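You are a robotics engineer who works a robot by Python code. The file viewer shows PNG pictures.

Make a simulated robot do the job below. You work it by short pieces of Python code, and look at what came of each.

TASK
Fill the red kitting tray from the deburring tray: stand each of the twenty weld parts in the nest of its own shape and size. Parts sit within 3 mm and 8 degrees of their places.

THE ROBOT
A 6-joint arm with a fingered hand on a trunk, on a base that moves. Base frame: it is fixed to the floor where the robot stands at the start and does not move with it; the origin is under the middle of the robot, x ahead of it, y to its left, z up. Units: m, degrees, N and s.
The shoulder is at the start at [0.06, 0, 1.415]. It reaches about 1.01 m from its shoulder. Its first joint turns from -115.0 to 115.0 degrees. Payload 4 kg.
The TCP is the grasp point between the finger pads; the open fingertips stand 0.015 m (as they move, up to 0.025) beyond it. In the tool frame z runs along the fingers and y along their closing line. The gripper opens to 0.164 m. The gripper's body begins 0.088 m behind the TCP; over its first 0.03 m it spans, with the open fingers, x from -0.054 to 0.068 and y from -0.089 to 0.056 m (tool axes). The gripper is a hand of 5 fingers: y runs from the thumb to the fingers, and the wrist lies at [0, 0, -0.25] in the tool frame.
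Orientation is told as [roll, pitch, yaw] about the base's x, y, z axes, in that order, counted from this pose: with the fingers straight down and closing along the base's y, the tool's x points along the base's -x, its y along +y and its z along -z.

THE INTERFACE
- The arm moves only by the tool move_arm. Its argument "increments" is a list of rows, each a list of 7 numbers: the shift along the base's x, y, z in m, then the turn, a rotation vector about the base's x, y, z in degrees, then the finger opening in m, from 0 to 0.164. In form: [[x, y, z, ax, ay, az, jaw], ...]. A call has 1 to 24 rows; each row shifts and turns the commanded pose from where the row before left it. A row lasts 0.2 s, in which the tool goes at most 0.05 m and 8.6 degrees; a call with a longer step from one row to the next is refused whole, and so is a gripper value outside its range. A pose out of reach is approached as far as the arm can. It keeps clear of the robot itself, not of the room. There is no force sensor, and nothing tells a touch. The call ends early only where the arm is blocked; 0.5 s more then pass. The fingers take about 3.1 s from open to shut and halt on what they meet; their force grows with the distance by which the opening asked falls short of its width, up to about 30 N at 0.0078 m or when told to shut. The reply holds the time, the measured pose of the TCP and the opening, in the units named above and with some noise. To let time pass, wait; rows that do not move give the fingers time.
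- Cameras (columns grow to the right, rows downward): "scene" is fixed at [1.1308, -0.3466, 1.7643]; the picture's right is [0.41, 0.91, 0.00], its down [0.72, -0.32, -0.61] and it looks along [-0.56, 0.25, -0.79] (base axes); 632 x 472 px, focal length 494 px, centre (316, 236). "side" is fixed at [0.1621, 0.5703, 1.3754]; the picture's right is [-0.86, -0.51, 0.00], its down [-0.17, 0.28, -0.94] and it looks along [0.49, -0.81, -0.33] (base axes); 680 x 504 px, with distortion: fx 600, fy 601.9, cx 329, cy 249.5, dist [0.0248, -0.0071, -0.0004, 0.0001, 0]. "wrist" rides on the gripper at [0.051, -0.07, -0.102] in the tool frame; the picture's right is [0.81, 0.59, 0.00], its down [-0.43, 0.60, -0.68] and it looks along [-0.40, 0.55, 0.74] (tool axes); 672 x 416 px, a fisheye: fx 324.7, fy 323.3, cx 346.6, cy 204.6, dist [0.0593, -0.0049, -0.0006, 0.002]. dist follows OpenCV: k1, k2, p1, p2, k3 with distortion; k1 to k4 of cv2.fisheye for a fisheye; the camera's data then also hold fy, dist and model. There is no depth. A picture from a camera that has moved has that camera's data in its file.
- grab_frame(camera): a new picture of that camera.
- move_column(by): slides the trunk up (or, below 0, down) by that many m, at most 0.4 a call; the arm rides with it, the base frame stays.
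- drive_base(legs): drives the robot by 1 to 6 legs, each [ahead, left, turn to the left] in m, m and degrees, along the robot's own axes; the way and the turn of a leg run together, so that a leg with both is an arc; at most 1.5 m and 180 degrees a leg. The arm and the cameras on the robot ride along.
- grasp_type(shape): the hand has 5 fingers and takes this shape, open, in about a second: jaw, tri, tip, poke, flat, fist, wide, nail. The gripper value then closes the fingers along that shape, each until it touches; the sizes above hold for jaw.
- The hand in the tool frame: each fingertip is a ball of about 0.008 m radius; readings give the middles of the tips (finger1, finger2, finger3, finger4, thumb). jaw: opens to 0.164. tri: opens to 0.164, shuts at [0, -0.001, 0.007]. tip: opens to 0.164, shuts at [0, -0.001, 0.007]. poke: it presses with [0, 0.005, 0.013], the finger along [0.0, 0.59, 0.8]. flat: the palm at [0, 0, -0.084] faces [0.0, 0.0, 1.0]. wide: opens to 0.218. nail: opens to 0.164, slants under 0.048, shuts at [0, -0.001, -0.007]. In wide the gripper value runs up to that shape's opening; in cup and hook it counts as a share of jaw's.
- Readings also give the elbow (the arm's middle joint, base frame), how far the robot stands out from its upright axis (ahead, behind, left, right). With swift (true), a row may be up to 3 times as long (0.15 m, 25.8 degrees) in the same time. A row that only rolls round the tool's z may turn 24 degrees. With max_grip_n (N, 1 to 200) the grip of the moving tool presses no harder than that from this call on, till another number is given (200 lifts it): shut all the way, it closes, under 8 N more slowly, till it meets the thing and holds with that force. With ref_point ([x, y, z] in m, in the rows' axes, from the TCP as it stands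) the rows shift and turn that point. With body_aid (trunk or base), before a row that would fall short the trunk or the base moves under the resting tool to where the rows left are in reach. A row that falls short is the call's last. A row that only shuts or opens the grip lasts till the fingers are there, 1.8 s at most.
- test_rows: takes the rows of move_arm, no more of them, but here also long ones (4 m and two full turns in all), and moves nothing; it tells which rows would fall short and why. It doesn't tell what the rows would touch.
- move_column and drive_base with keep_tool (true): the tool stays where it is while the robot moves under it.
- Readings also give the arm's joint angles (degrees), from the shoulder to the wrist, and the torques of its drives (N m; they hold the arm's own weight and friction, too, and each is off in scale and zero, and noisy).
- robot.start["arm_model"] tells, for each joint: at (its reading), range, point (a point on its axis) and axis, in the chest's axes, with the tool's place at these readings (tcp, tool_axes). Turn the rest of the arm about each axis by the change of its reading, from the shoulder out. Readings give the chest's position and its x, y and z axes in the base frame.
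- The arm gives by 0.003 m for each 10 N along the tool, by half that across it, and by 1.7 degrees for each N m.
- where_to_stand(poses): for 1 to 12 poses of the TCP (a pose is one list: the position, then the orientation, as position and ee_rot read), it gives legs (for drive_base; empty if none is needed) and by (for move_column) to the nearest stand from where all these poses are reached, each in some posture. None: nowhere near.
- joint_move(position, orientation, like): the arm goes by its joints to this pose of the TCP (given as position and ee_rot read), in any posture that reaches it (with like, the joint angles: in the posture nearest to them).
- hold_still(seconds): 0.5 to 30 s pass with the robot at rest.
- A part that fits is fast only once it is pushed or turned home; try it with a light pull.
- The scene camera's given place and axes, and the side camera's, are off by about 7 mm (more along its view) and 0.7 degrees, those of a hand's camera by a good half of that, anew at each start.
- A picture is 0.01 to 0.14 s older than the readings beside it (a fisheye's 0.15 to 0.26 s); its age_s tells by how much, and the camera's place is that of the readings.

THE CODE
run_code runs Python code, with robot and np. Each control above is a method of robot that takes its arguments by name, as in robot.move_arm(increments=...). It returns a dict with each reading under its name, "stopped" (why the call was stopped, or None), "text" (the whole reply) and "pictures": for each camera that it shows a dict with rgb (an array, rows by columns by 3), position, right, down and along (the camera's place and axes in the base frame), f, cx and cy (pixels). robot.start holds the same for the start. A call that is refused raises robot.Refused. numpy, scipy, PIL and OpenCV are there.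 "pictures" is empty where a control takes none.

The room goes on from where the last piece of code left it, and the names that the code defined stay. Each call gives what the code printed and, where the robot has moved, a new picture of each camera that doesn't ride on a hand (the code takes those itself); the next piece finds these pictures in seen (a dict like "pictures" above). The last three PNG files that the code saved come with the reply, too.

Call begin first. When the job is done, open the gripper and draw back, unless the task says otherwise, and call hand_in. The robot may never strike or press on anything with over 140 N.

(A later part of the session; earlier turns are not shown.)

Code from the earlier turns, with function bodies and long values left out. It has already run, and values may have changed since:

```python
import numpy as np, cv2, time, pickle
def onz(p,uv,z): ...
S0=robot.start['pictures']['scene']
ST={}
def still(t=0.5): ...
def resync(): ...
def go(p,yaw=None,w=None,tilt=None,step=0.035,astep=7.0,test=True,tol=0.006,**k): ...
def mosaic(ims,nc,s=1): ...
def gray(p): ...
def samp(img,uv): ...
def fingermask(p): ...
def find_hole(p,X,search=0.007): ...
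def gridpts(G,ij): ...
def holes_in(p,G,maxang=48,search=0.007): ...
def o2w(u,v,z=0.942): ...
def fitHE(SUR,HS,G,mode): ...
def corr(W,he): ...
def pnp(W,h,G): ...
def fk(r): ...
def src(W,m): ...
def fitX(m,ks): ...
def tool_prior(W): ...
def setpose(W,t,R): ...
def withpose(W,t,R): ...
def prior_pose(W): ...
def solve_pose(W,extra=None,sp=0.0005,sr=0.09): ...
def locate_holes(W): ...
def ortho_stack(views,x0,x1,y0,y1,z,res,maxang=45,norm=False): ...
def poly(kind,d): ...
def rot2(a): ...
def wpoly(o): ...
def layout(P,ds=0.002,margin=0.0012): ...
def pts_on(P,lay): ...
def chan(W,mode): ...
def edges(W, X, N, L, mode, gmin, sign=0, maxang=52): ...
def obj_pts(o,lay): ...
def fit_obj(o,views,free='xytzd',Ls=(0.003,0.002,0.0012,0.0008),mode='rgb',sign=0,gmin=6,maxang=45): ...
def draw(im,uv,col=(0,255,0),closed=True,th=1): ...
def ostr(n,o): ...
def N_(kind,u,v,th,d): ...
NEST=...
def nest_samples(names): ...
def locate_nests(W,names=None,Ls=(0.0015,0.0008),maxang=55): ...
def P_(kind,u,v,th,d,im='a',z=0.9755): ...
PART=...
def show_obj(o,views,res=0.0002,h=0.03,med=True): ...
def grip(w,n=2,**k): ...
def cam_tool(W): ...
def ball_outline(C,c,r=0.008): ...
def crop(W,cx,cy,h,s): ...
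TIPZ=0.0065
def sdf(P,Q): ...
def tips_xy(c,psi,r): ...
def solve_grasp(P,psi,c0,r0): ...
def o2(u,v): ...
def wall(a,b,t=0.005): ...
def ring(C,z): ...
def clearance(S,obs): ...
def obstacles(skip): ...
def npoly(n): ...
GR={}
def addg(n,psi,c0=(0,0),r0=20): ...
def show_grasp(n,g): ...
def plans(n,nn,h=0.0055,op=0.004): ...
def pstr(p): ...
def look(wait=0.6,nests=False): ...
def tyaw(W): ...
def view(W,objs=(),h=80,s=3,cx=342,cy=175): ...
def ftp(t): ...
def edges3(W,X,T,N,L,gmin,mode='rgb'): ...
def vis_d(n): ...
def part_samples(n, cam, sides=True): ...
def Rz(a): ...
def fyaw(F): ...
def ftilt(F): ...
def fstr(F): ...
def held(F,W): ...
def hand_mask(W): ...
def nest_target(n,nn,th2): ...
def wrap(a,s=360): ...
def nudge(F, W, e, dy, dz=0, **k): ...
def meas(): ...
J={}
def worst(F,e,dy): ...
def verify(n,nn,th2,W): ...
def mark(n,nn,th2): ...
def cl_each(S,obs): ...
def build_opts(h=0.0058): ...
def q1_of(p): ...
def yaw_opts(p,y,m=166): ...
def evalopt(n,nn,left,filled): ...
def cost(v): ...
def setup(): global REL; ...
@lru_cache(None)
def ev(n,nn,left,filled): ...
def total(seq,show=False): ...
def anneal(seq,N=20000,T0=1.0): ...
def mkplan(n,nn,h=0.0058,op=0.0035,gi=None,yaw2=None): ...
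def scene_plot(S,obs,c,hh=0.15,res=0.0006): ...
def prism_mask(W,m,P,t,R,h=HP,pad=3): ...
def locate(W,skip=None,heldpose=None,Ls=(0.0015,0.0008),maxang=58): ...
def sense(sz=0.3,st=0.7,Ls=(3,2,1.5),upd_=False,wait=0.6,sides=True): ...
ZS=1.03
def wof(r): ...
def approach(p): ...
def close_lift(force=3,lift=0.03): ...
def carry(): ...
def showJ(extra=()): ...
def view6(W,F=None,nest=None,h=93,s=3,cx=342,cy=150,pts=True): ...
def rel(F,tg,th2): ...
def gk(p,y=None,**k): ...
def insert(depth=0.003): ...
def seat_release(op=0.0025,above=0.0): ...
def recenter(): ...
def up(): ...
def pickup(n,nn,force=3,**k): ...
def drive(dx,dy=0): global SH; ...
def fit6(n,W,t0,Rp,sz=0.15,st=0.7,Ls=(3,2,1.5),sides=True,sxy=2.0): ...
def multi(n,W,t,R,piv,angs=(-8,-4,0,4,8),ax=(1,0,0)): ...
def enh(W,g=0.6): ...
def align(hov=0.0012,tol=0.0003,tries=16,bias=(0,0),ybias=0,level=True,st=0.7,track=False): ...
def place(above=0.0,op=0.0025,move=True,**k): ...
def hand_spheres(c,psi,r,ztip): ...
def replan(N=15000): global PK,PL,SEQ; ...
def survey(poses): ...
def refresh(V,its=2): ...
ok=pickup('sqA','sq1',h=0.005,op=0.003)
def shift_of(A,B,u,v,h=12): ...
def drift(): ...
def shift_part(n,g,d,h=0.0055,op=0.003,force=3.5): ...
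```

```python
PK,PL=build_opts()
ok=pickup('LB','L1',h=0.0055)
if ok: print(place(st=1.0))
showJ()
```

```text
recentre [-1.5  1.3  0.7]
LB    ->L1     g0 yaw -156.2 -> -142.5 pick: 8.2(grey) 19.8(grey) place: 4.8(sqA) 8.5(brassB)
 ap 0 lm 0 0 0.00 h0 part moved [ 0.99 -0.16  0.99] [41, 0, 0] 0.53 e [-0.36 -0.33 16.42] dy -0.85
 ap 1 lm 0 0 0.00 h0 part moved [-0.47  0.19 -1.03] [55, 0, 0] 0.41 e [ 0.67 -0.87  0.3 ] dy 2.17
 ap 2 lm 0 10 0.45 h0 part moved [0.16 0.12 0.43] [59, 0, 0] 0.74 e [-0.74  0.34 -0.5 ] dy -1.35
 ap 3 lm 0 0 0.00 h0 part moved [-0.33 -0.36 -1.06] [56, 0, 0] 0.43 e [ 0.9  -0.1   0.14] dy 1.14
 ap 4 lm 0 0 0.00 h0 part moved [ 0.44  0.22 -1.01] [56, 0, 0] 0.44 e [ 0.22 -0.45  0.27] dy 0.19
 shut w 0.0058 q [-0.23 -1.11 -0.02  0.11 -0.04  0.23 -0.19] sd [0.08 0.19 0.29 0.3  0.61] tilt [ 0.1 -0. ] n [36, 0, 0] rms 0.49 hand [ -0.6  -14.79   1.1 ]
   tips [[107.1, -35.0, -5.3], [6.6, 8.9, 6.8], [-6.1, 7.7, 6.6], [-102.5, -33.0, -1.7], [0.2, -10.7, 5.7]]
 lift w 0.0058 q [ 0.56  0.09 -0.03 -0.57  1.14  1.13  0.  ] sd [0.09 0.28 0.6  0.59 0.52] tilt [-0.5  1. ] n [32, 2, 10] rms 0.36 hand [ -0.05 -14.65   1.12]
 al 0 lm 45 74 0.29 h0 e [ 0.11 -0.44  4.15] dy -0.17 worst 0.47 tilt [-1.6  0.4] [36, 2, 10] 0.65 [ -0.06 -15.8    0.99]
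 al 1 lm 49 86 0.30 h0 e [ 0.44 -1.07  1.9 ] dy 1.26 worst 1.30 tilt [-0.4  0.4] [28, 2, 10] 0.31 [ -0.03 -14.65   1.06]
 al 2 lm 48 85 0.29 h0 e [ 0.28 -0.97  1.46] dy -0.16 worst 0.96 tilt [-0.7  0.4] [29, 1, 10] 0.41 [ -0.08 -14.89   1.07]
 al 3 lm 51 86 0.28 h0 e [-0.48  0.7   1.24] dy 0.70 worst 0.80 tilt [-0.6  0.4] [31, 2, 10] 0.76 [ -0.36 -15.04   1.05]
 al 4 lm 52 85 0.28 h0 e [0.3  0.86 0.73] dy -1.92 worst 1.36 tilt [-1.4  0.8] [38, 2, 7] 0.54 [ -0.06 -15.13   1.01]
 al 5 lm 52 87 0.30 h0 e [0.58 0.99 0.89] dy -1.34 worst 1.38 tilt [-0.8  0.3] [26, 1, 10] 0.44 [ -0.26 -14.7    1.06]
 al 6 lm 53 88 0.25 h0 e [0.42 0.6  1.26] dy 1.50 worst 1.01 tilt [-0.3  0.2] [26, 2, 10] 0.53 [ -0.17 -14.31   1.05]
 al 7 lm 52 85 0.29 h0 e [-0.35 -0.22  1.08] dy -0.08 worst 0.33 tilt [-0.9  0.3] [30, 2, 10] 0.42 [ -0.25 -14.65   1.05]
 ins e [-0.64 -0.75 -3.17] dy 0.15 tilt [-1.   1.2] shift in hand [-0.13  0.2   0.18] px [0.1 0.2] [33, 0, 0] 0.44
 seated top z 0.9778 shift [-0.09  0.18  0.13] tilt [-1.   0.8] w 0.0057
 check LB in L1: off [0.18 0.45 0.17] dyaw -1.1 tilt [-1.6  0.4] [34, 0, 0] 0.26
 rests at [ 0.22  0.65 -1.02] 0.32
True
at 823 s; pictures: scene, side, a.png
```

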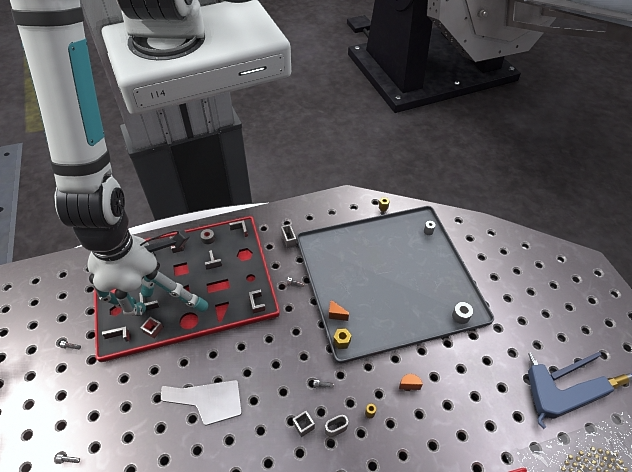

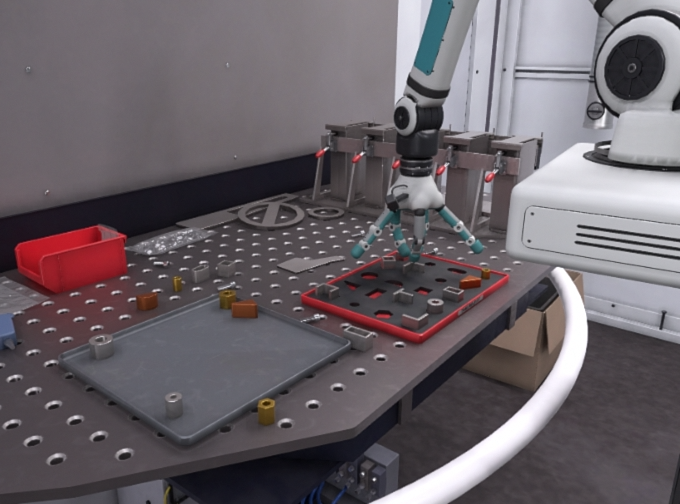

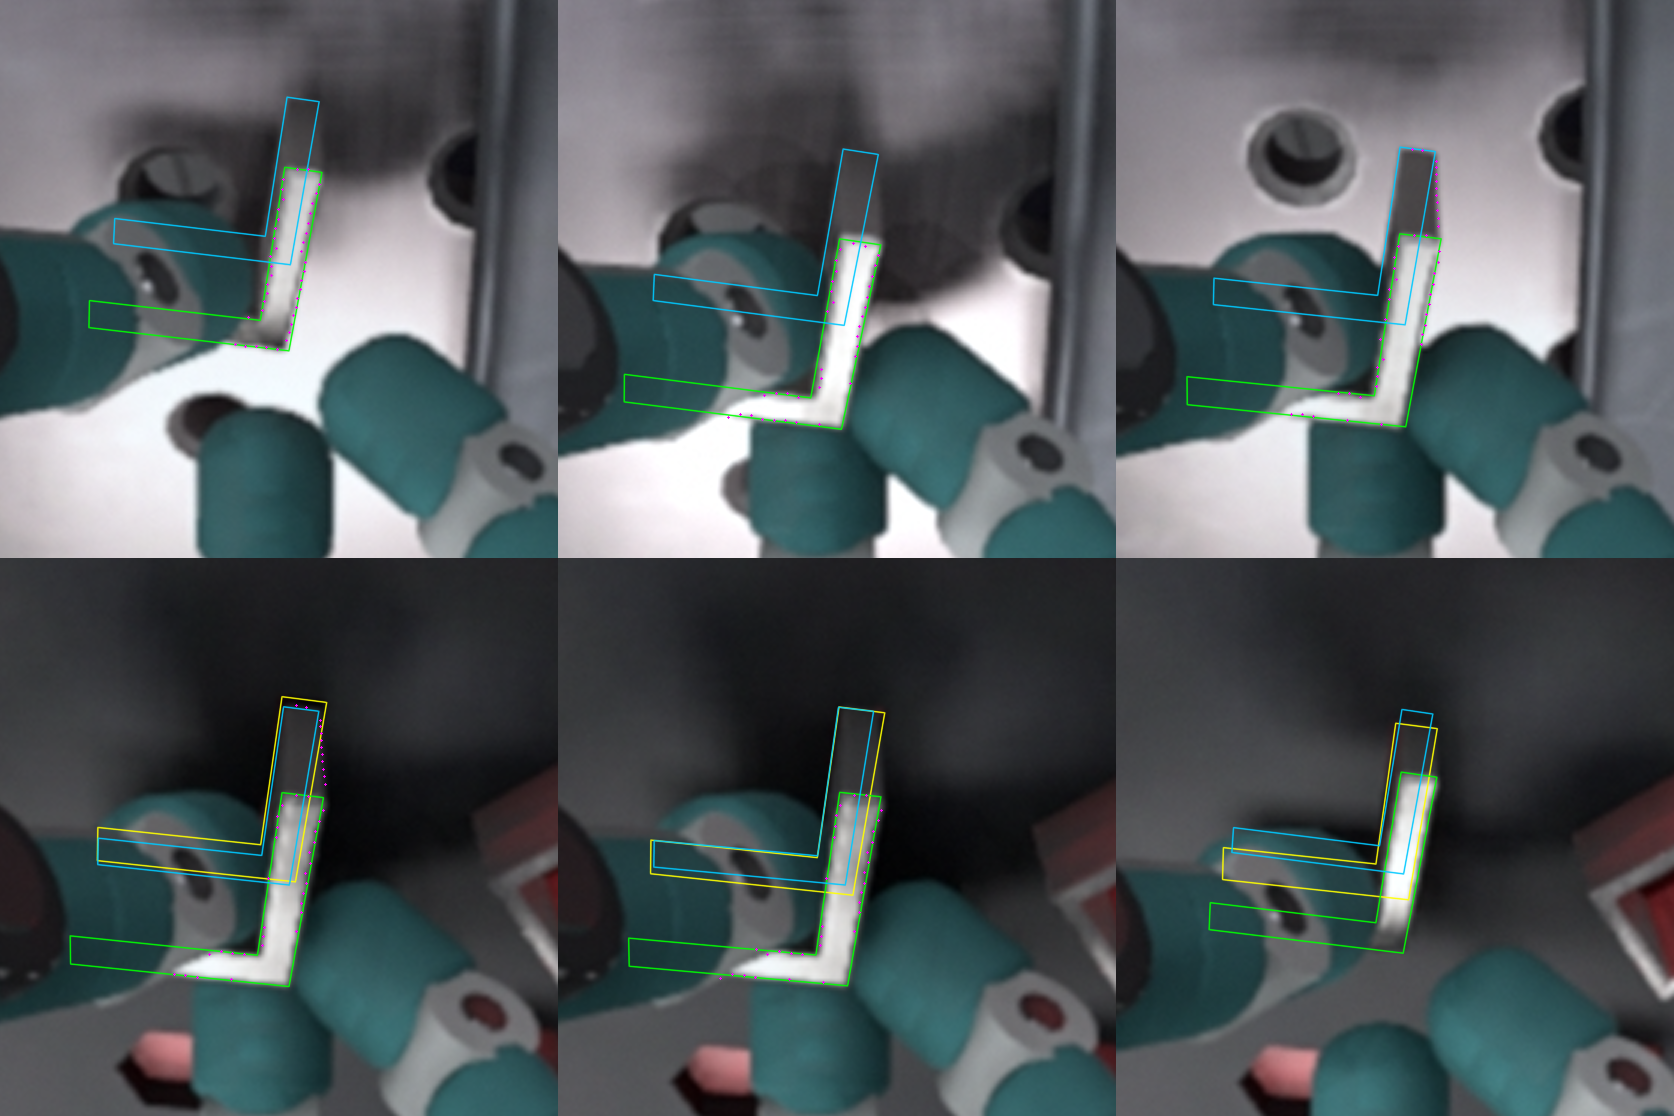

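```python
replan(8000)
ok=pickup('hexS','hexS',h=0.0058)
if ok: print(place())
showJ()
```

```text
c32    ->c32    g13 yaw 10 pick 6.0 place 6.0 yaw2 5
brassA ->c16a   g15 yaw 30 pick 6.0 place 6.0 yaw2 -95
hexB   ->hexB   g4 yaw -78 pick 1.6 place 4.4 yaw2 -8
oval   ->oval   g1 yaw -89 pick 6.0 place 2.2 yaw2 -8
half   ->half   g0 yaw 64 pick 6.0 place 4.4 yaw2 -188
c20    ->c20    g2 yaw -100 pick 6.0 place 6.0 yaw2 -30
sqB    ->sq2    g3 yaw -81 pick 6.0 place 4.6 yaw2 -188
hexS   ->hexS   g2 yaw -209 pick 6.0 place 6.0 yaw2 23
triA   ->tri1   g0 yaw -166 pick -2.0 place 2.8 yaw2 -233
rectL  ->rectL  g4 yaw -185 pick 0.1 place 2.6 yaw2 -97
 recentre [ 1.7 -2.5 -0.3]
hexS  ->hexS   g2 yaw -209.1 ->   22.7 pick: 12.0(grey) 51.9(c20) place: 6.7(red) 8.2(red)
 ap 0 lm 0 0 0.00 h0 part moved [-0.53 -0.95  0.07] [36, 0, 0] 0.31 e [ 0.72  2.54 16.29] dy -0.24
 ap 1 lm 0 0 0.00 h1 part moved [-1.62  0.53  0.74] [35, 0, 0] 0.17 e [ 0.59 -1.68  0.82] dy -0.41
 ap 2 lm 0 0 0.00 h1 part moved [-1.84  1.04  0.53] [34, 0, 0] 0.15 e [-0.85 -0.1   0.02] dy -0.21
 ap 3 lm 0 0 0.00 h1 part moved [-1.67  1.22  0.49] [33, 0, 0] 0.20 e [0.36 0.31 0.74] dy 0.27
 shut w 0.0176 q [ 0.03  0.1   0.02  0.03  0.06 -0.38  0.17] sd [0.14 0.09 0.29 0.29 1.06] tilt [0.  0.1] n [29, 0, 0] rms 0.16 hand [0.16 0.98 0.86]
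   tips [[106.8, -33.6, -5.8], [10.3, 12.7, 7.1], [-9.0, 13.4, 7.1], [-101.6, -32.3, -2.9], [0.4, -17.2, 6.1]]
 lift w 0.0176 q [ 0.17  0.06  0.21  0.12  0.29 -0.32  0.14] sd [0.29 0.14 0.48 0.4  1.  ] tilt [0.2 0.4] n [29, 10, 12] rms 0.24 hand [0.28 0.85 0.65]
 al 0 lm 59 34 0.38 h5 e [-0.56  0.83  5.69] dy -0.75 worst 1.00 tilt [-0.7 -0.5] [27, 10, 11] 0.39 [0.72 0.99 0.72]
 al 1 lm 36 33 0.34 h5 e [-0.12 -1.09  0.82] dy -1.71 worst 1.22 tilt [-0.1 -0.4] [34, 9, 7] 0.31 [0.96 0.49 0.7 ]
 al 2 lm 39 31 0.34 h5 e [0.3  0.61 0.93] dy -0.15 worst 0.66 tilt [ 0.1 -0.1] [29, 11, 8] 0.39 [0.88 0.73 0.72]
 al 3 lm 32 25 0.44 h5 e [-0.39  0.29  0.99] dy -0.23 worst 0.50 tilt [ 0.2 -0.3] [34, 10, 9] 0.35 [1.11 1.17 0.71]
 al 4 lm 40 26 0.42 h6 e [-0.41  0.86  1.22] dy 1.00 worst 0.92 tilt [-0.3  0. ] [32, 10, 11] 0.27 [1.13 1.46 0.69]
 al 5 lm 36 28 0.26 h5 e [ 0.37 -0.06  1.32] dy 0.40 worst 0.36 tilt [-0.1 -0.2] [31, 11, 9] 0.32 [1.14 1.55 0.72]
 al 6 lm 40 32 0.42 h5 e [-0.16 -0.29  1.31] dy -2.46 worst 0.49 tilt [ 0.7 -0.6] [30, 9, 6] 0.39 [2.4  1.08 0.68]
 al 7 lm 42 29 0.35 h5 e [0.68 0.48 1.41] dy -2.07 worst 0.96 tilt [-0.5 -0.5] [35, 12, 10] 0.38 [1.92 1.14 0.69]
 al 8 lm 34 25 0.45 h5 e [ 0.95 -0.66  1.14] dy -1.44 worst 1.26 tilt [-0.2 -0.1] [29, 12, 9] 0.35 [1.64 0.28 0.73]
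 al 9 lm 31 29 0.42 h5 e [ 0.26 -0.14  1.19] dy -3.06 worst 0.50 tilt [ 0.  -0.1] [29, 11, 8] 0.32 [ 1.75 -0.09  0.76]
 al 10 lm 33 29 0.49 h5 e [0.2  0.23 0.27] dy -0.14 worst 0.28 tilt [ 0.1 -0.3] [30, 8, 8] 0.39 [1.85 0.27 0.76]
 ins e [ 0.71  2.18 -4.49] dy -0.42 tilt [ 2.1 -1.2] shift in hand [-0.51  0.68  1.17] px [ 0.  -0.2] [31, 0, 0] 0.35
 seated top z 0.9780 shift [-0.3   0.26  0.63] tilt [ 1.5 -1.2] w 0.017
 check hexS in hexS: off [-0.04 -0.54 -0.61] dyaw 0.6 tilt [0.2 0.1] [28, 0, 0] 0.19
 rests at [-0.08 -0.94  0.62] 0.20
True
at 872 s; pictures: scene, side, a.png
```

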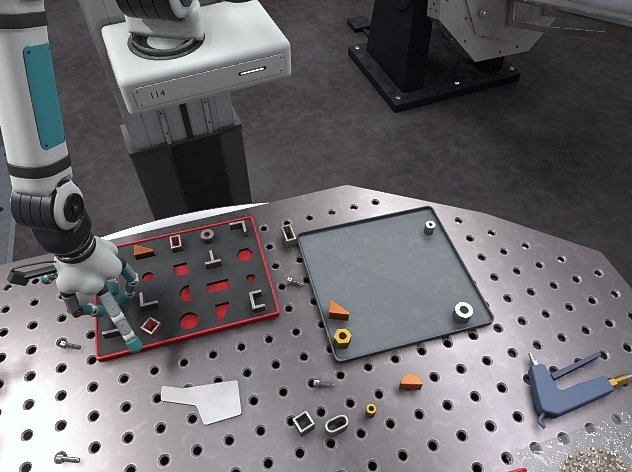

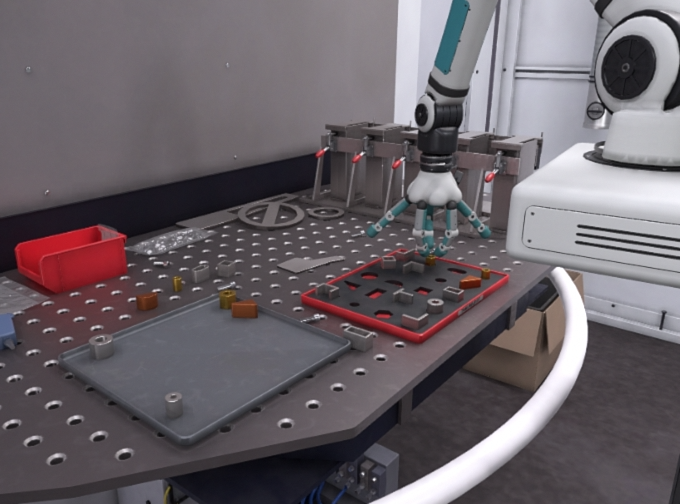

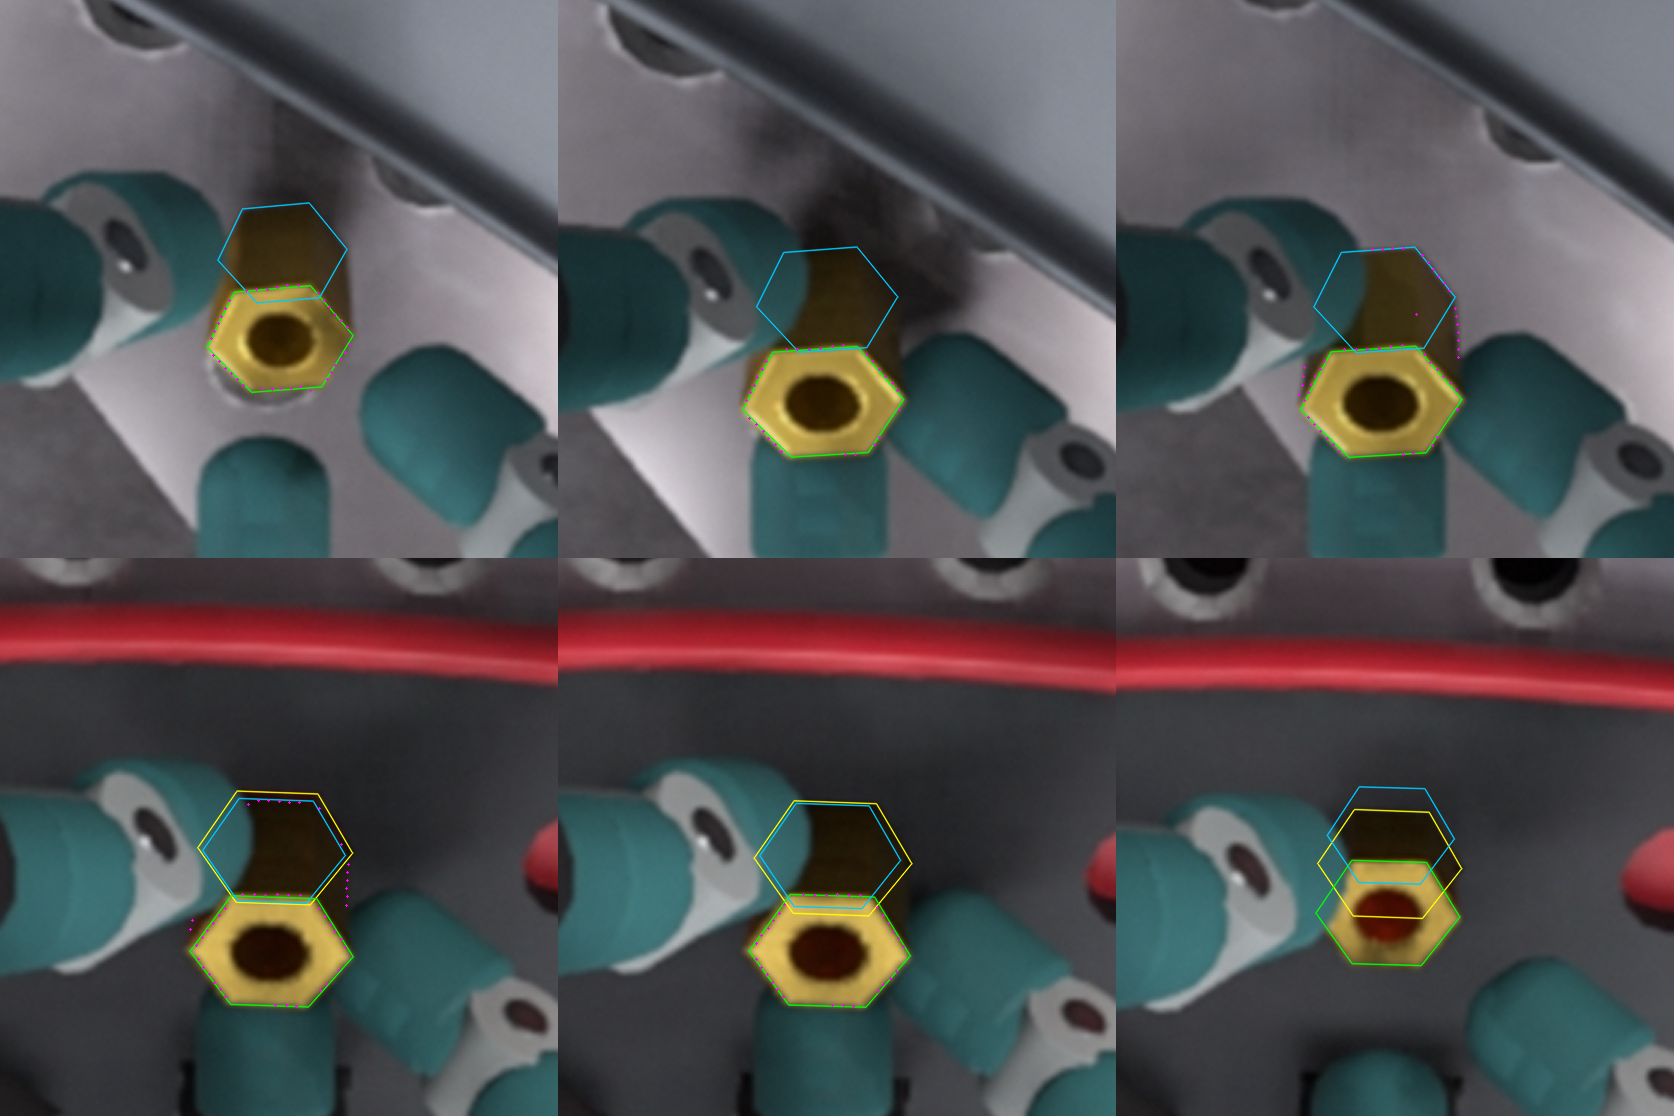

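```python
lib21=r'''
def approach(p):
    n=p['n']; o=PART[n]; g=p.get('g') or GR[n][p['gi']]; J.clear(); J.update(n=n,nn=p['nn'],p=p,g=g,th2=p['th2'],ims=[])
    if p['nn']: J['tg']=nest_target(n,p['nn'],p['th2'])
    c=o['xy']+rot2(o['th'])@g['c']; zg=o['z']-p['h']+TIPZ
    if ST['cp'][2]<ZS-0.001: go([*ST['cp'][:2],ZS],step=0.02)
    go([*c,ZS],p['yaw'],w=wof(g['r']+p['op']),step=0.04,astep=8); go([*c,zg+0.017],step=0.015)
    offs=[]; down=False
    for it in range(8):
        W=look(); q=locate(W,n); F=fit6(n,W,np.r_[o['xy'],o['z']],Rz(o['th']),sz=0.02,st=0.05,sides=False,Ls=(4,2.5,1.5))
        th=fyaw(F) if o['kind']!='circ' else o['th']; c=F['t'][:2]+rot2(th)@g['c']; tgt=np.r_[c,zg]; dy=wrap(tyaw(W)-th-g['psi']); offs.append(W['TP']-ST['cp']); e=W['TP']-tgt
        print(' ap',it,'lm %d %d %.2f h%d'%(*q,len(W['holes'])),'part',np.round(F['q'][[0,1,5]],2),F['cnt'][0],'%.2f'%F['rms'],'e',np.round(e*1e3,2),'dy %.2f'%dy,'off',np.round(offs[-1]*1e3,1))
        m=np.mean(offs[-2:],0)
        if it==0:
            assert np.linalg.norm(F['q'][:2])<2.5 and F['cnt'][0]>12,'part not found'
            J['ims'].append(view6(W,F))
        if not down:
            if (it>0 and np.linalg.norm(e[:2])<0.001) or it>=3: down=True
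            else: go(tgt-m+[0,0,0.015],ST['ce'][2]-dy,test=False); continue
        elif np.linalg.norm(e[:2])<0.0005+0.0001*it and abs(e[2])<0.0008: break
        go(tgt-m,ST['ce'][2]-0.6*dy,step=0.008,test=False)
    J['W']=W; J['F']=F
'''
open('lib21.py','w').write(lib21); exec(lib21)
PK,PL=build_opts()
ok=pickup('hexB','hexB',h=0.0052,op=0.0032,force=3.5)
if ok: print(place())
showJ()
```

```text
recentre [-1.2  1.4 -1.3]
hexB  ->hexB   g4 yaw  -78.3 ->   -7.5 pick: 2.1(grey) 49.1(triA) place: 4.7(red) 7.2(red)
 ap 0 lm 0 55 0.30 h1 part [ 0.19 -0.02 -0.6 ] 50 0.19 e [ 0.   -0.26 18.71] dy 0.58 off [ 0.2 -0.3  1.7]
 ap 1 lm 0 50 0.40 h1 part [ 0.03  0.07 -0.46] 51 0.20 e [ 0.88 -0.27 14.31] dy -0.04 off [ 0.9 -0.5  1. ]
 ap 2 lm 0 39 0.32 h2 part [ 0.05  0.11 -0.18] 43 0.16 e [-0.55 -0.77 -0.37] dy -0.26 off [ 0.  -1.1  1. ]
 ap 3 lm 0 39 0.33 h2 part [ 0.12  0.1  -0.43] 45 0.17 e [-0.19 -0.08  0.6 ] dy 0.00 off [ 0.3 -0.9  1.6]
 shut w 0.0246 q [ 0.08 -0.06  0.01 -0.04 -0.01  0.6   0.07] sd [0.14 0.08 0.27 0.28 0.68] tilt [-0. -0.] n [37, 0, 0] rms 0.14 hand [-0.52  1.34  1.89]
   tips [[100.3, -33.3, -0.6], [13.0, 16.2, 6.4], [-11.6, 16.1, 6.6], [-102.4, -32.7, -1.8], [0.3, -20.8, 6.6]]
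 lift w 0.025 q [ 0.   -0.23 -0.09  0.79 -0.45 -0.3  -0.  ] sd [0.26 0.14 0.33 0.48 0.66] tilt [ 0.7 -0.5] n [39, 16, 16] rms 0.30 hand [-0.75  1.3   1.98]
 al 0 lm 113 59 0.26 h0 e [ 0.47 -0.92  6.24] dy 0.68 worst 1.11 tilt [0.2 0.1] [48, 15, 13] 0.34 [-0.12  1.3   2.16]
 al 1 lm 111 55 0.27 h0 e [-0.05  0.31  1.1 ] dy -0.56 worst 0.37 tilt [0.7 0.5] [44, 11, 8] 0.30 [-0.39  1.2   2.1 ]
 al 2 lm 113 52 0.24 h0 e [ 0.78 -0.65  1.05] dy 0.24 worst 0.92 tilt [0.6 0.4] [44, 14, 12] 0.29 [-0.39  1.25  2.1 ]
 al 3 lm 115 52 0.26 h0 e [0.33 0.33 1.03] dy 0.34 worst 0.50 tilt [0.6 0.5] [45, 11, 8] 0.32 [-0.4   1.22  2.1 ]
 al 4 lm 113 54 0.23 h0 e [-0.39  0.2   1.58] dy 0.42 worst 0.46 tilt [0.4 0.3] [45, 14, 6] 0.30 [-0.16  1.18  2.1 ]
 al 5 lm 115 53 0.24 h0 e [0.15 0.54 0.87] dy 0.27 worst 0.55 tilt [0.5 0.3] [42, 13, 6] 0.30 [-0.16  1.22  2.08]
 al 6 lm 112 54 0.21 h0 e [0.06 0.1  1.31] dy -0.27 worst 0.15 tilt [0.8 0.7] [45, 14, 10] 0.38 [-0.5  1.2  2.1]
 ins e [-0.01 -0.39 -3.36] dy -0.03 tilt [0.9 0.5] shift in hand [-0.02  0.    0.09] px [-0.  -0.1] [46, 0, 0] 0.17
 seated top z 0.9794 shift [ 0.02 -0.03 -0.14] tilt [1.1 1. ] w 0.0253
 check hexB in hexB: off [ 0.67 -0.46 -0.5 ] dyaw 1.0 tilt [-0.1  0.1] [44, 0, 0] 0.24
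 rests at [ 0.42 -0.69  0.95] 0.23
True
at 910 s; pictures: scene, side, a.png
```

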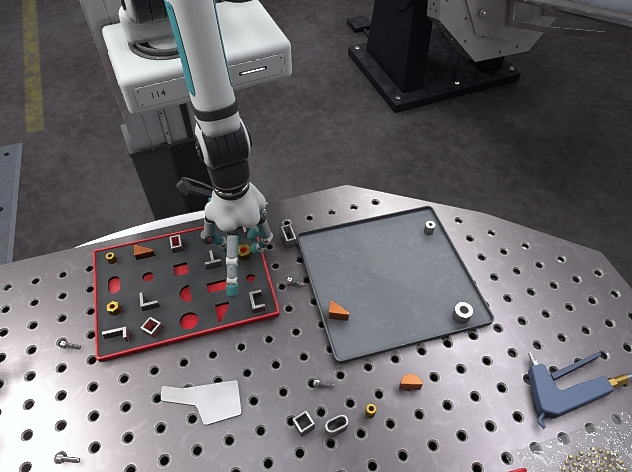

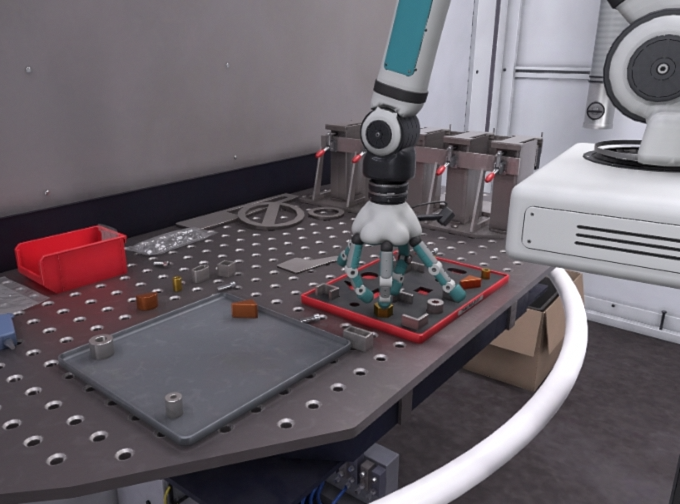

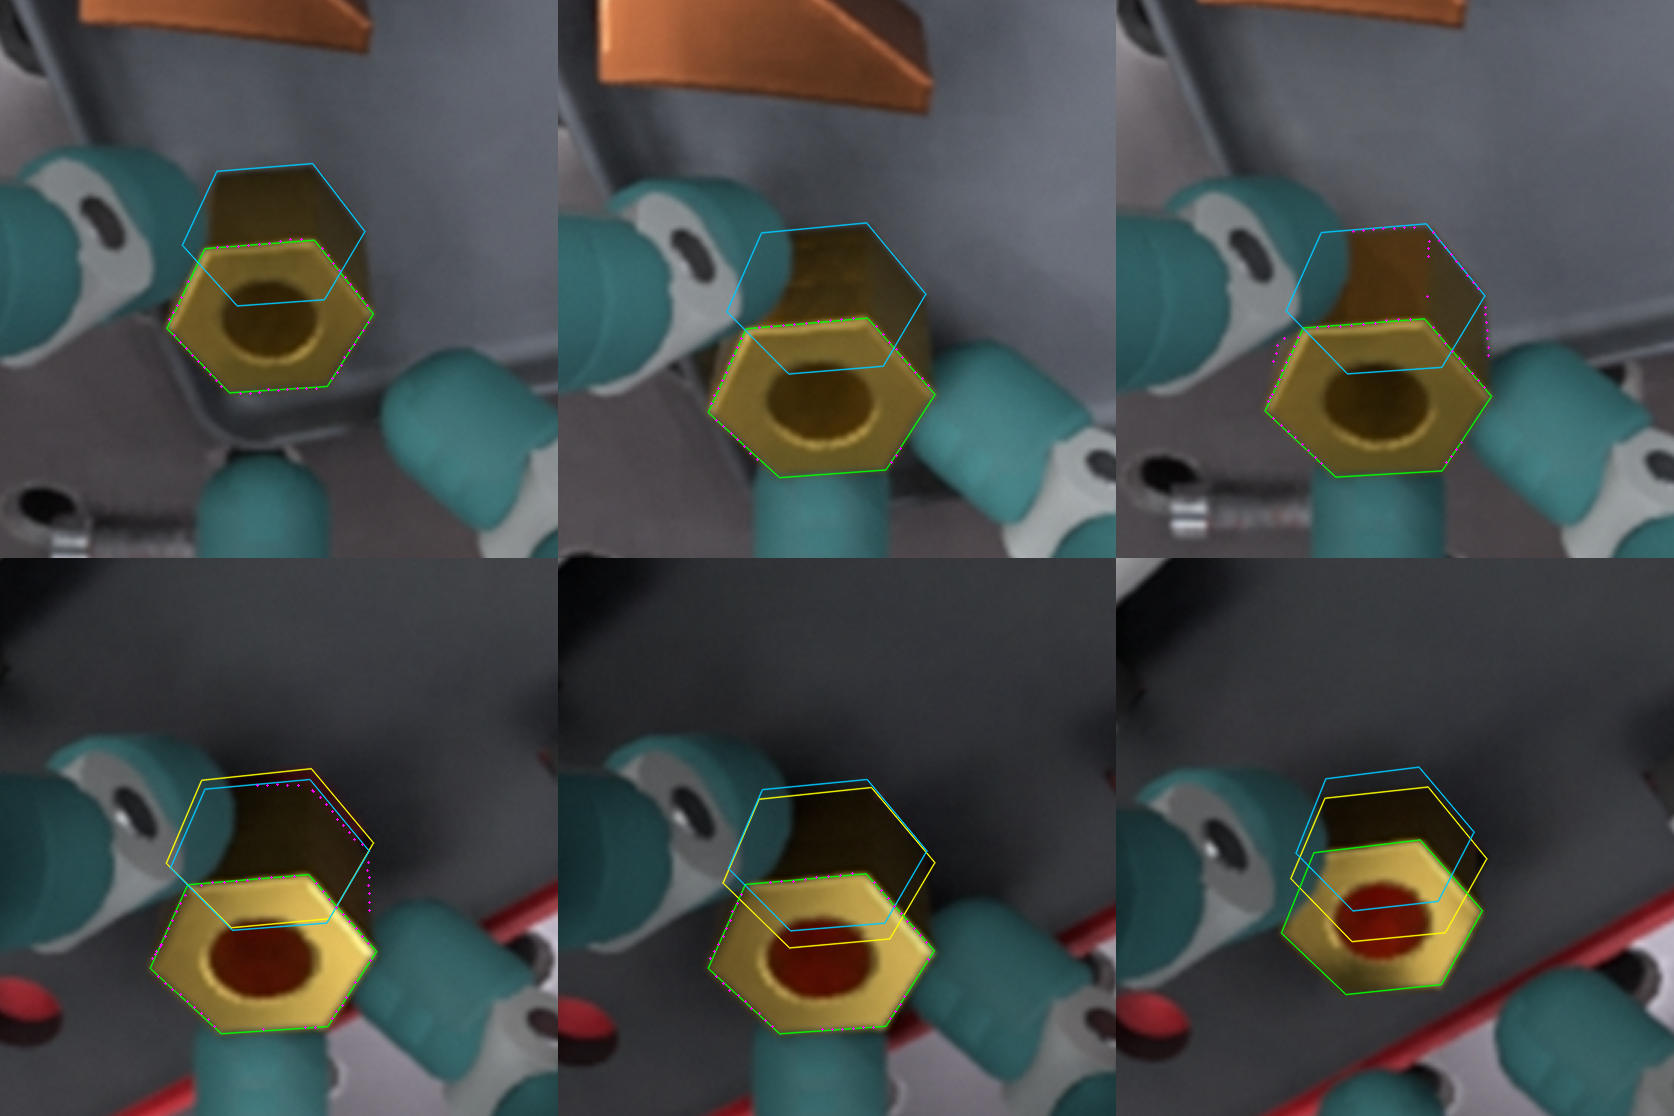

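```python
from scipy.optimize import linprog
def mu_needed(P,c,psi,r):
    Tp=tips_xy(c,psi,r); eps=1e-5
    Nn=np.c_[sdf(P,Tp+[eps,0])-sdf(P,Tp-[eps,0]),sdf(P,Tp+[0,eps])-sdf(P,Tp-[0,eps])]; Nn/=np.linalg.norm(Nn,axis=1)[:,None]; C=Tp-0.008*Nn; Tt=np.c_[-Nn[:,1],Nn[:,0]]
    A=np.zeros((3,6))
    for i in range(3):
        for j,v in ((i,-Nn[i]),(3+i,Tt[i])): A[:,j]=[v[0],v[1],(C[i,0]*v[1]-C[i,1]*v[0])*100]
    for mu in np.arange(0,1,0.03):
        U=np.vstack([np.c_[-mu*np.eye(3),np.eye(3)],np.c_[-mu*np.eye(3),-np.eye(3)]])
        if linprog(np.zeros(6),U,np.zeros(6),A,np.zeros(3),bounds=[(1,2.5)]*3+[(None,None)]*3).status==0: return mu,C
    return 9,C
n='triA'; P=npoly(n); o=PART[n]; obs=obstacles(n); cands=[]
for psi in range(0,360,5):
    c,r,e=solve_grasp(P,psi,np.zeros(2),18)
    if e>0.05: continue
    mu,C=mu_needed(P,c,psi,r); dv=np.min(np.linalg.norm(C[:,None]-P[None],axis=2))
    cw=o['xy']+rot2(o['th'])@c; cl=clearance(hand_spheres(cw,o['th']+psi,r+0.003,o['z']-0.0052),obs)
    N=NEST['tri1']; cl2=clearance(hand_spheres(nest_target(n,'tri1',N['th'])+rot2(N['th'])@c,N['th']+psi,r+0.0025,0.978-0.0052),obs)
    if mu<0.4: print(psi,'r %.1f mu %.2f corner %.1f'%(r*1e3,mu,dv*1e3),[(round(float(a)*1e3,1),b) for a,b in cl+cl2],yaw_opts(cw,o['th']+psi),yaw_opts(N['xy'],N['th']+psi))
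```

```text
0 r 19.1 mu 0.30 corner 0.0 [(1.2, 'grey'), (8.2, 'red'), (18.8, 'U'), (11.0, 'T')] [np.float64(58.645500532553704)] [np.float64(-7.54950712322544)]
5 r 18.9 mu 0.21 corner 0.0 [(3.0, 'grey'), (15.2, 'red'), (17.7, 'U'), (18.7, 'T')] [np.float64(63.645500532553704)] [np.float64(-2.54950712322544)]
10 r 18.8 mu 0.09 corner 0.5 [(2.3, 'grey'), (23.8, 'red'), (16.9, 'U'), (26.8, 'T')] [np.float64(68.64550053255371)] [np.float64(2.45049287677456)]
15 r 18.8 mu 0.06 corner 2.1 [(1.6, 'grey'), (32.9, 'red'), (16.3, 'U'), (34.6, 'T')] [np.float64(73.64550053255371)] [np.float64(7.45049287677456)]
20 r 18.9 mu 0.21 corner 3.7 [(1.0, 'grey'), (42.2, 'red'), (15.7, 'U'), (42.7, 'T')] [np.float64(78.64550053255371)] [np.float64(12.450492876774561)]
25 r 19.2 mu 0.39 corner 4.9 [(0.5, 'grey'), (51.4, 'red'), (15.4, 'U'), (44.1, 'LB')] [np.float64(83.64550053255371)] [np.float64(17.45049287677456)]
65 r 27.2 mu 0.30 corner 0.0 [(-1.4, 'grey'), (15.2, 'grey'), (-1.0, 'red'), (-0.8, 'sqA')] [np.float64(-236.3544994674463)] [np.float64(57.45049287677456)]
70 r 27.4 mu 0.30 corner 0.0 [(-1.4, 'grey'), (9.5, 'grey'), (-1.2, 'red'), (-4.1, 'sqA')] [np.float64(-231.3544994674463)] [np.float64(62.45049287677456)]
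130 r 18.0 mu 0.39 corner 5.6 [(-1.4, 'grey'), (5.6, 'grey'), (12.6, 'red'), (5.3, 'red')] [np.float64(-171.3544994674463)] [np.float64(-237.54950712322545)]
135 r 17.8 mu 0.24 corner 6.8 [(-1.4, 'grey'), (8.3, 'grey'), (14.3, 'red'), (5.5, 'red')] [np.float64(-166.3544994674463)] [np.float64(-232.54950712322545)]
140 r 17.7 mu 0.06 corner 5.3 [(-1.4, 'grey'), (5.4, 'grey'), (16.1, 'red'), (6.8, 'red')] [np.float64(-161.3544994674463)] [np.float64(-227.54950712322545)]
145 r 17.7 mu 0.12 corner 3.9 [(-1.4, 'grey'), (5.1, 'grey'), (17.9, 'red'), (9.5, 'red')] [np.float64(-156.3544994674463)] [np.float64(-222.54950712322545)]
150 r 17.8 mu 0.27 corner 2.5 [(-1.4, 'grey'), (8.7, 'grey'), (19.0, 'U'), (12.8, 'red')] [np.float64(-151.3544994674463)] [np.float64(-217.54950712322545)]
225 r 23.6 mu 0.12 corner 0.0 [(10.8, 'grey'), (21.9, 'red'), (0.8, 'red'), (9.1, 'red')] [np.float64(-76.35449946744632)] [np.float64(-142.54950712322545)]
230 r 23.6 mu 0.18 corner 0.0 [(6.3, 'grey'), (29.5, 'red'), (2.7, 'red'), (5.5, 'red')] [np.float64(-71.35449946744632)] [np.float64(-137.54950712322545)]
250 r 21.3 mu 0.36 corner 7.0 [(-0.1, 'grey'), (49.9, 'bolt'), (5.9, 'red'), (6.1, 'red')] [np.float64(-51.35449946744632)] [np.float64(-117.54950712322545)]
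255 r 21.1 mu 0.21 corner 9.7 [(-0.8, 'grey'), (40.1, 'bolt'), (6.4, 'red'), (5.7, 'red')] [np.float64(-46.35449946744632)] [np.float64(-112.54950712322545)]
260 r 21.0 mu 0.03 corner 8.8 [(-1.2, 'grey'), (30.8, 'bolt'), (7.0, 'red'), (4.9, 'LB')] [np.float64(-41.35449946744632)] [np.float64(-107.54950712322545)]
265 r 21.0 mu 0.12 corner 7.2 [(-1.4, 'grey'), (22.6, 'bolt'), (7.5, 'red'), (-3.1, 'LB')] [np.float64(-36.35449946744632)] [np.float64(-102.54950712322545)]
270 r 21.2 mu 0.27 corner 4.5 [(-1.4, 'grey'), (16.6, 'bolt'), (8.0, 'red'), (-2.2, 'LB')] [np.float64(-31.354499467446317)] [np.float64(-97.54950712322545)]
280 r 22.1 mu 0.27 corner 0.0 [(-1.4, 'grey'), (9.4, 'grey'), (4.9, 'red'), (-0.7, 'sqA')] [np.float64(-21.354499467446317)] [np.float64(-87.54950712322545)]
285 r 22.2 mu 0.12 corner 0.0 [(-1.4, 'grey'), (5.6, 'grey'), (2.6, 'red'), (-6.6, 'sqA')] [np.float64(-16.354499467446317)] [np.float64(-82.54950712322545)]
355 r 19.4 mu 0.36 corner 0.0 [(-0.3, 'grey'), (5.1, 'red'), (20.1, 'U'), (5.1, 'T')] [np.float64(53.64550053255368)] [np.float64(-12.549507123225453)]
at 910 s; pictures: none, as the robot has not moved
```

```python
c,r,e=solve_grasp(P,16,np.zeros(2),18); GR['triA']=[dict(psi=16,c=c,r=r)]; PK,PL=build_opts()
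ok=pickup('triA','tri1',h=0.0052,op=0.003,force=3.5)
if ok: print(place())
showJ()
```

```text
triA  ->tri1   g0 yaw   74.6 ->    8.5 pick: 1.5(grey) 34.8(red) place: 16.1(U) 36.1(T)
 ap 0 lm 0 14 0.36 h4 part [ 0.19  0.11 -1.3 ] 42 0.44 e [ 0.81  0.44 18.52] dy 1.10 off [0.9 0.7 1.5]
 ap 1 lm 0 13 0.36 h4 part [ 0.19  0.03 -0.32] 43 0.28 e [ 0.04  0.23 15.49] dy -0.91 off [1.  0.7 2. ]
 ap 2 lm 0 0 0.00 h5 part [ 0.07  0.02 -0.5 ] 63 0.23 e [ 0.88 -0.2  -0.91] dy -0.19 off [1.7 0.5 0.9]
 ap 3 lm 0 0 0.00 h5 part [ 0.06  0.   -0.55] 63 0.23 e [ 0.9  -0.17 -0.87] dy -0.13 off [2.3 0.4 0.6]
 ap 4 lm 0 0 0.00 h5 part [ 0.05 -0.02 -0.41] 63 0.24 e [-0.16 -0.04  0.19] dy 0.22 off [1.8 0.4 0.9]
 shut w 0.0189 q [-1.15  0.46 -0.02 -0.14 -0.04 -0.41 -0.19] sd [0.11 0.12 0.29 0.29 0.38] tilt [-0.1 -0. ] n [47, 0, 0] rms 0.25 hand [-4.63 -2.39  1.38]
   tips [[105.6, -33.6, -5.5], [10.7, 12.8, 6.2], [-10.8, 13.9, 7.1], [-100.1, -32.4, -1.3], [0.3, -16.2, 5.8]]
 lift w 0.0184 q [ 0.28  0.15 -0.28 -1.82  0.13 -0.25 -0.19] sd [0.21 0.27 0.45 0.61 0.44] tilt [-2.   0.2] n [49, 18, 9] rms 0.24 hand [-4.85 -2.62  1.67]
 al 0 lm 101 21 0.29 h3 e [ 1.53 -1.02  6.03] dy 0.28 worst 1.68 tilt [-0.9  1.1] [39, 14, 5] 0.18 [-4.86 -3.01  1.65]
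 al 1 lm 91 20 0.33 h2 e [-0.32 -0.57  1.27] dy 0.33 worst 0.67 tilt [-0.8  1.2] [39, 11, 4] 0.18 [-4.84 -3.04  1.64]
 al 2 lm 93 20 0.29 h2 e [0.72 0.23 1.52] dy -0.16 worst 0.68 tilt [-0.8  1.2] [42, 13, 8] 0.15 [-4.84 -3.02  1.64]
 al 3 lm 90 20 0.27 h2 e [ 0.79 -0.18  0.39] dy -0.20 worst 0.79 tilt [-0.8  1.2] [38, 15, 9] 0.21 [-4.84 -3.02  1.64]
 al 4 lm 90 20 0.26 h2 e [-1.07  0.32  0.9 ] dy 0.04 worst 1.11 tilt [-0.8  1.7] [40, 14, 9] 0.26 [-4.83 -3.02  1.61]
 al 5 lm 90 20 0.30 h2 e [-1.07 -0.06  1.15] dy -0.71 worst 1.14 tilt [-0.5  2.8] [39, 12, 2] 0.27 [-5.07 -3.18  1.62]
 al 6 lm 89 20 0.34 h1 e [-0.25 -0.3   0.99] dy 0.63 worst 0.45 tilt [-0.  -0.3] [40, 8, 4] 0.22 [-4.84 -3.1   1.63]
 al 7 lm 91 20 0.31 h1 e [ 0.16 -0.44  0.96] dy 0.07 worst 0.43 tilt [-0.1 -0.4] [40, 10, 7] 0.21 [-4.85 -3.09  1.63]
 al 8 lm 90 20 0.32 h1 e [-0.11  0.49  1.28] dy -0.02 worst 0.48 tilt [-0.1 -0.4] [41, 7, 4] 0.24 [-4.85 -3.1   1.64]
 al 9 lm 91 20 0.31 h1 e [ 0.51 -0.1   1.6 ] dy 0.20 worst 0.54 tilt [-0.1 -0.3] [37, 13, 5] 0.22 [-4.85 -3.11  1.62]
 al 10 lm 89 20 0.28 h1 e [-0.07 -0.06  1.27] dy 1.42 worst 0.44 tilt [-0.2 -0.9] [39, 10, 1] 0.16 [-4.65 -3.03  1.63]
 ins e [-0.3   0.06 -2.86] dy 0.59 tilt [ 0.3 -0.8] shift in hand [-0.12 -0.07 -0.04] px [-0.4  0.1] [39, 0, 0] 0.15
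 seated top z 0.9776 shift [-0.48  0.44  0.03] tilt [-0.4 -0.9] w 0.0189
 check triA in tri1: off [0.14 0.15 0.19] dyaw 0.5 tilt [0.3 0.5] [37, 0, 0] 0.18
 rests at [0.24 0.25 0.29] 0.22
True
at 953 s; pictures: scene, side, a.png
```

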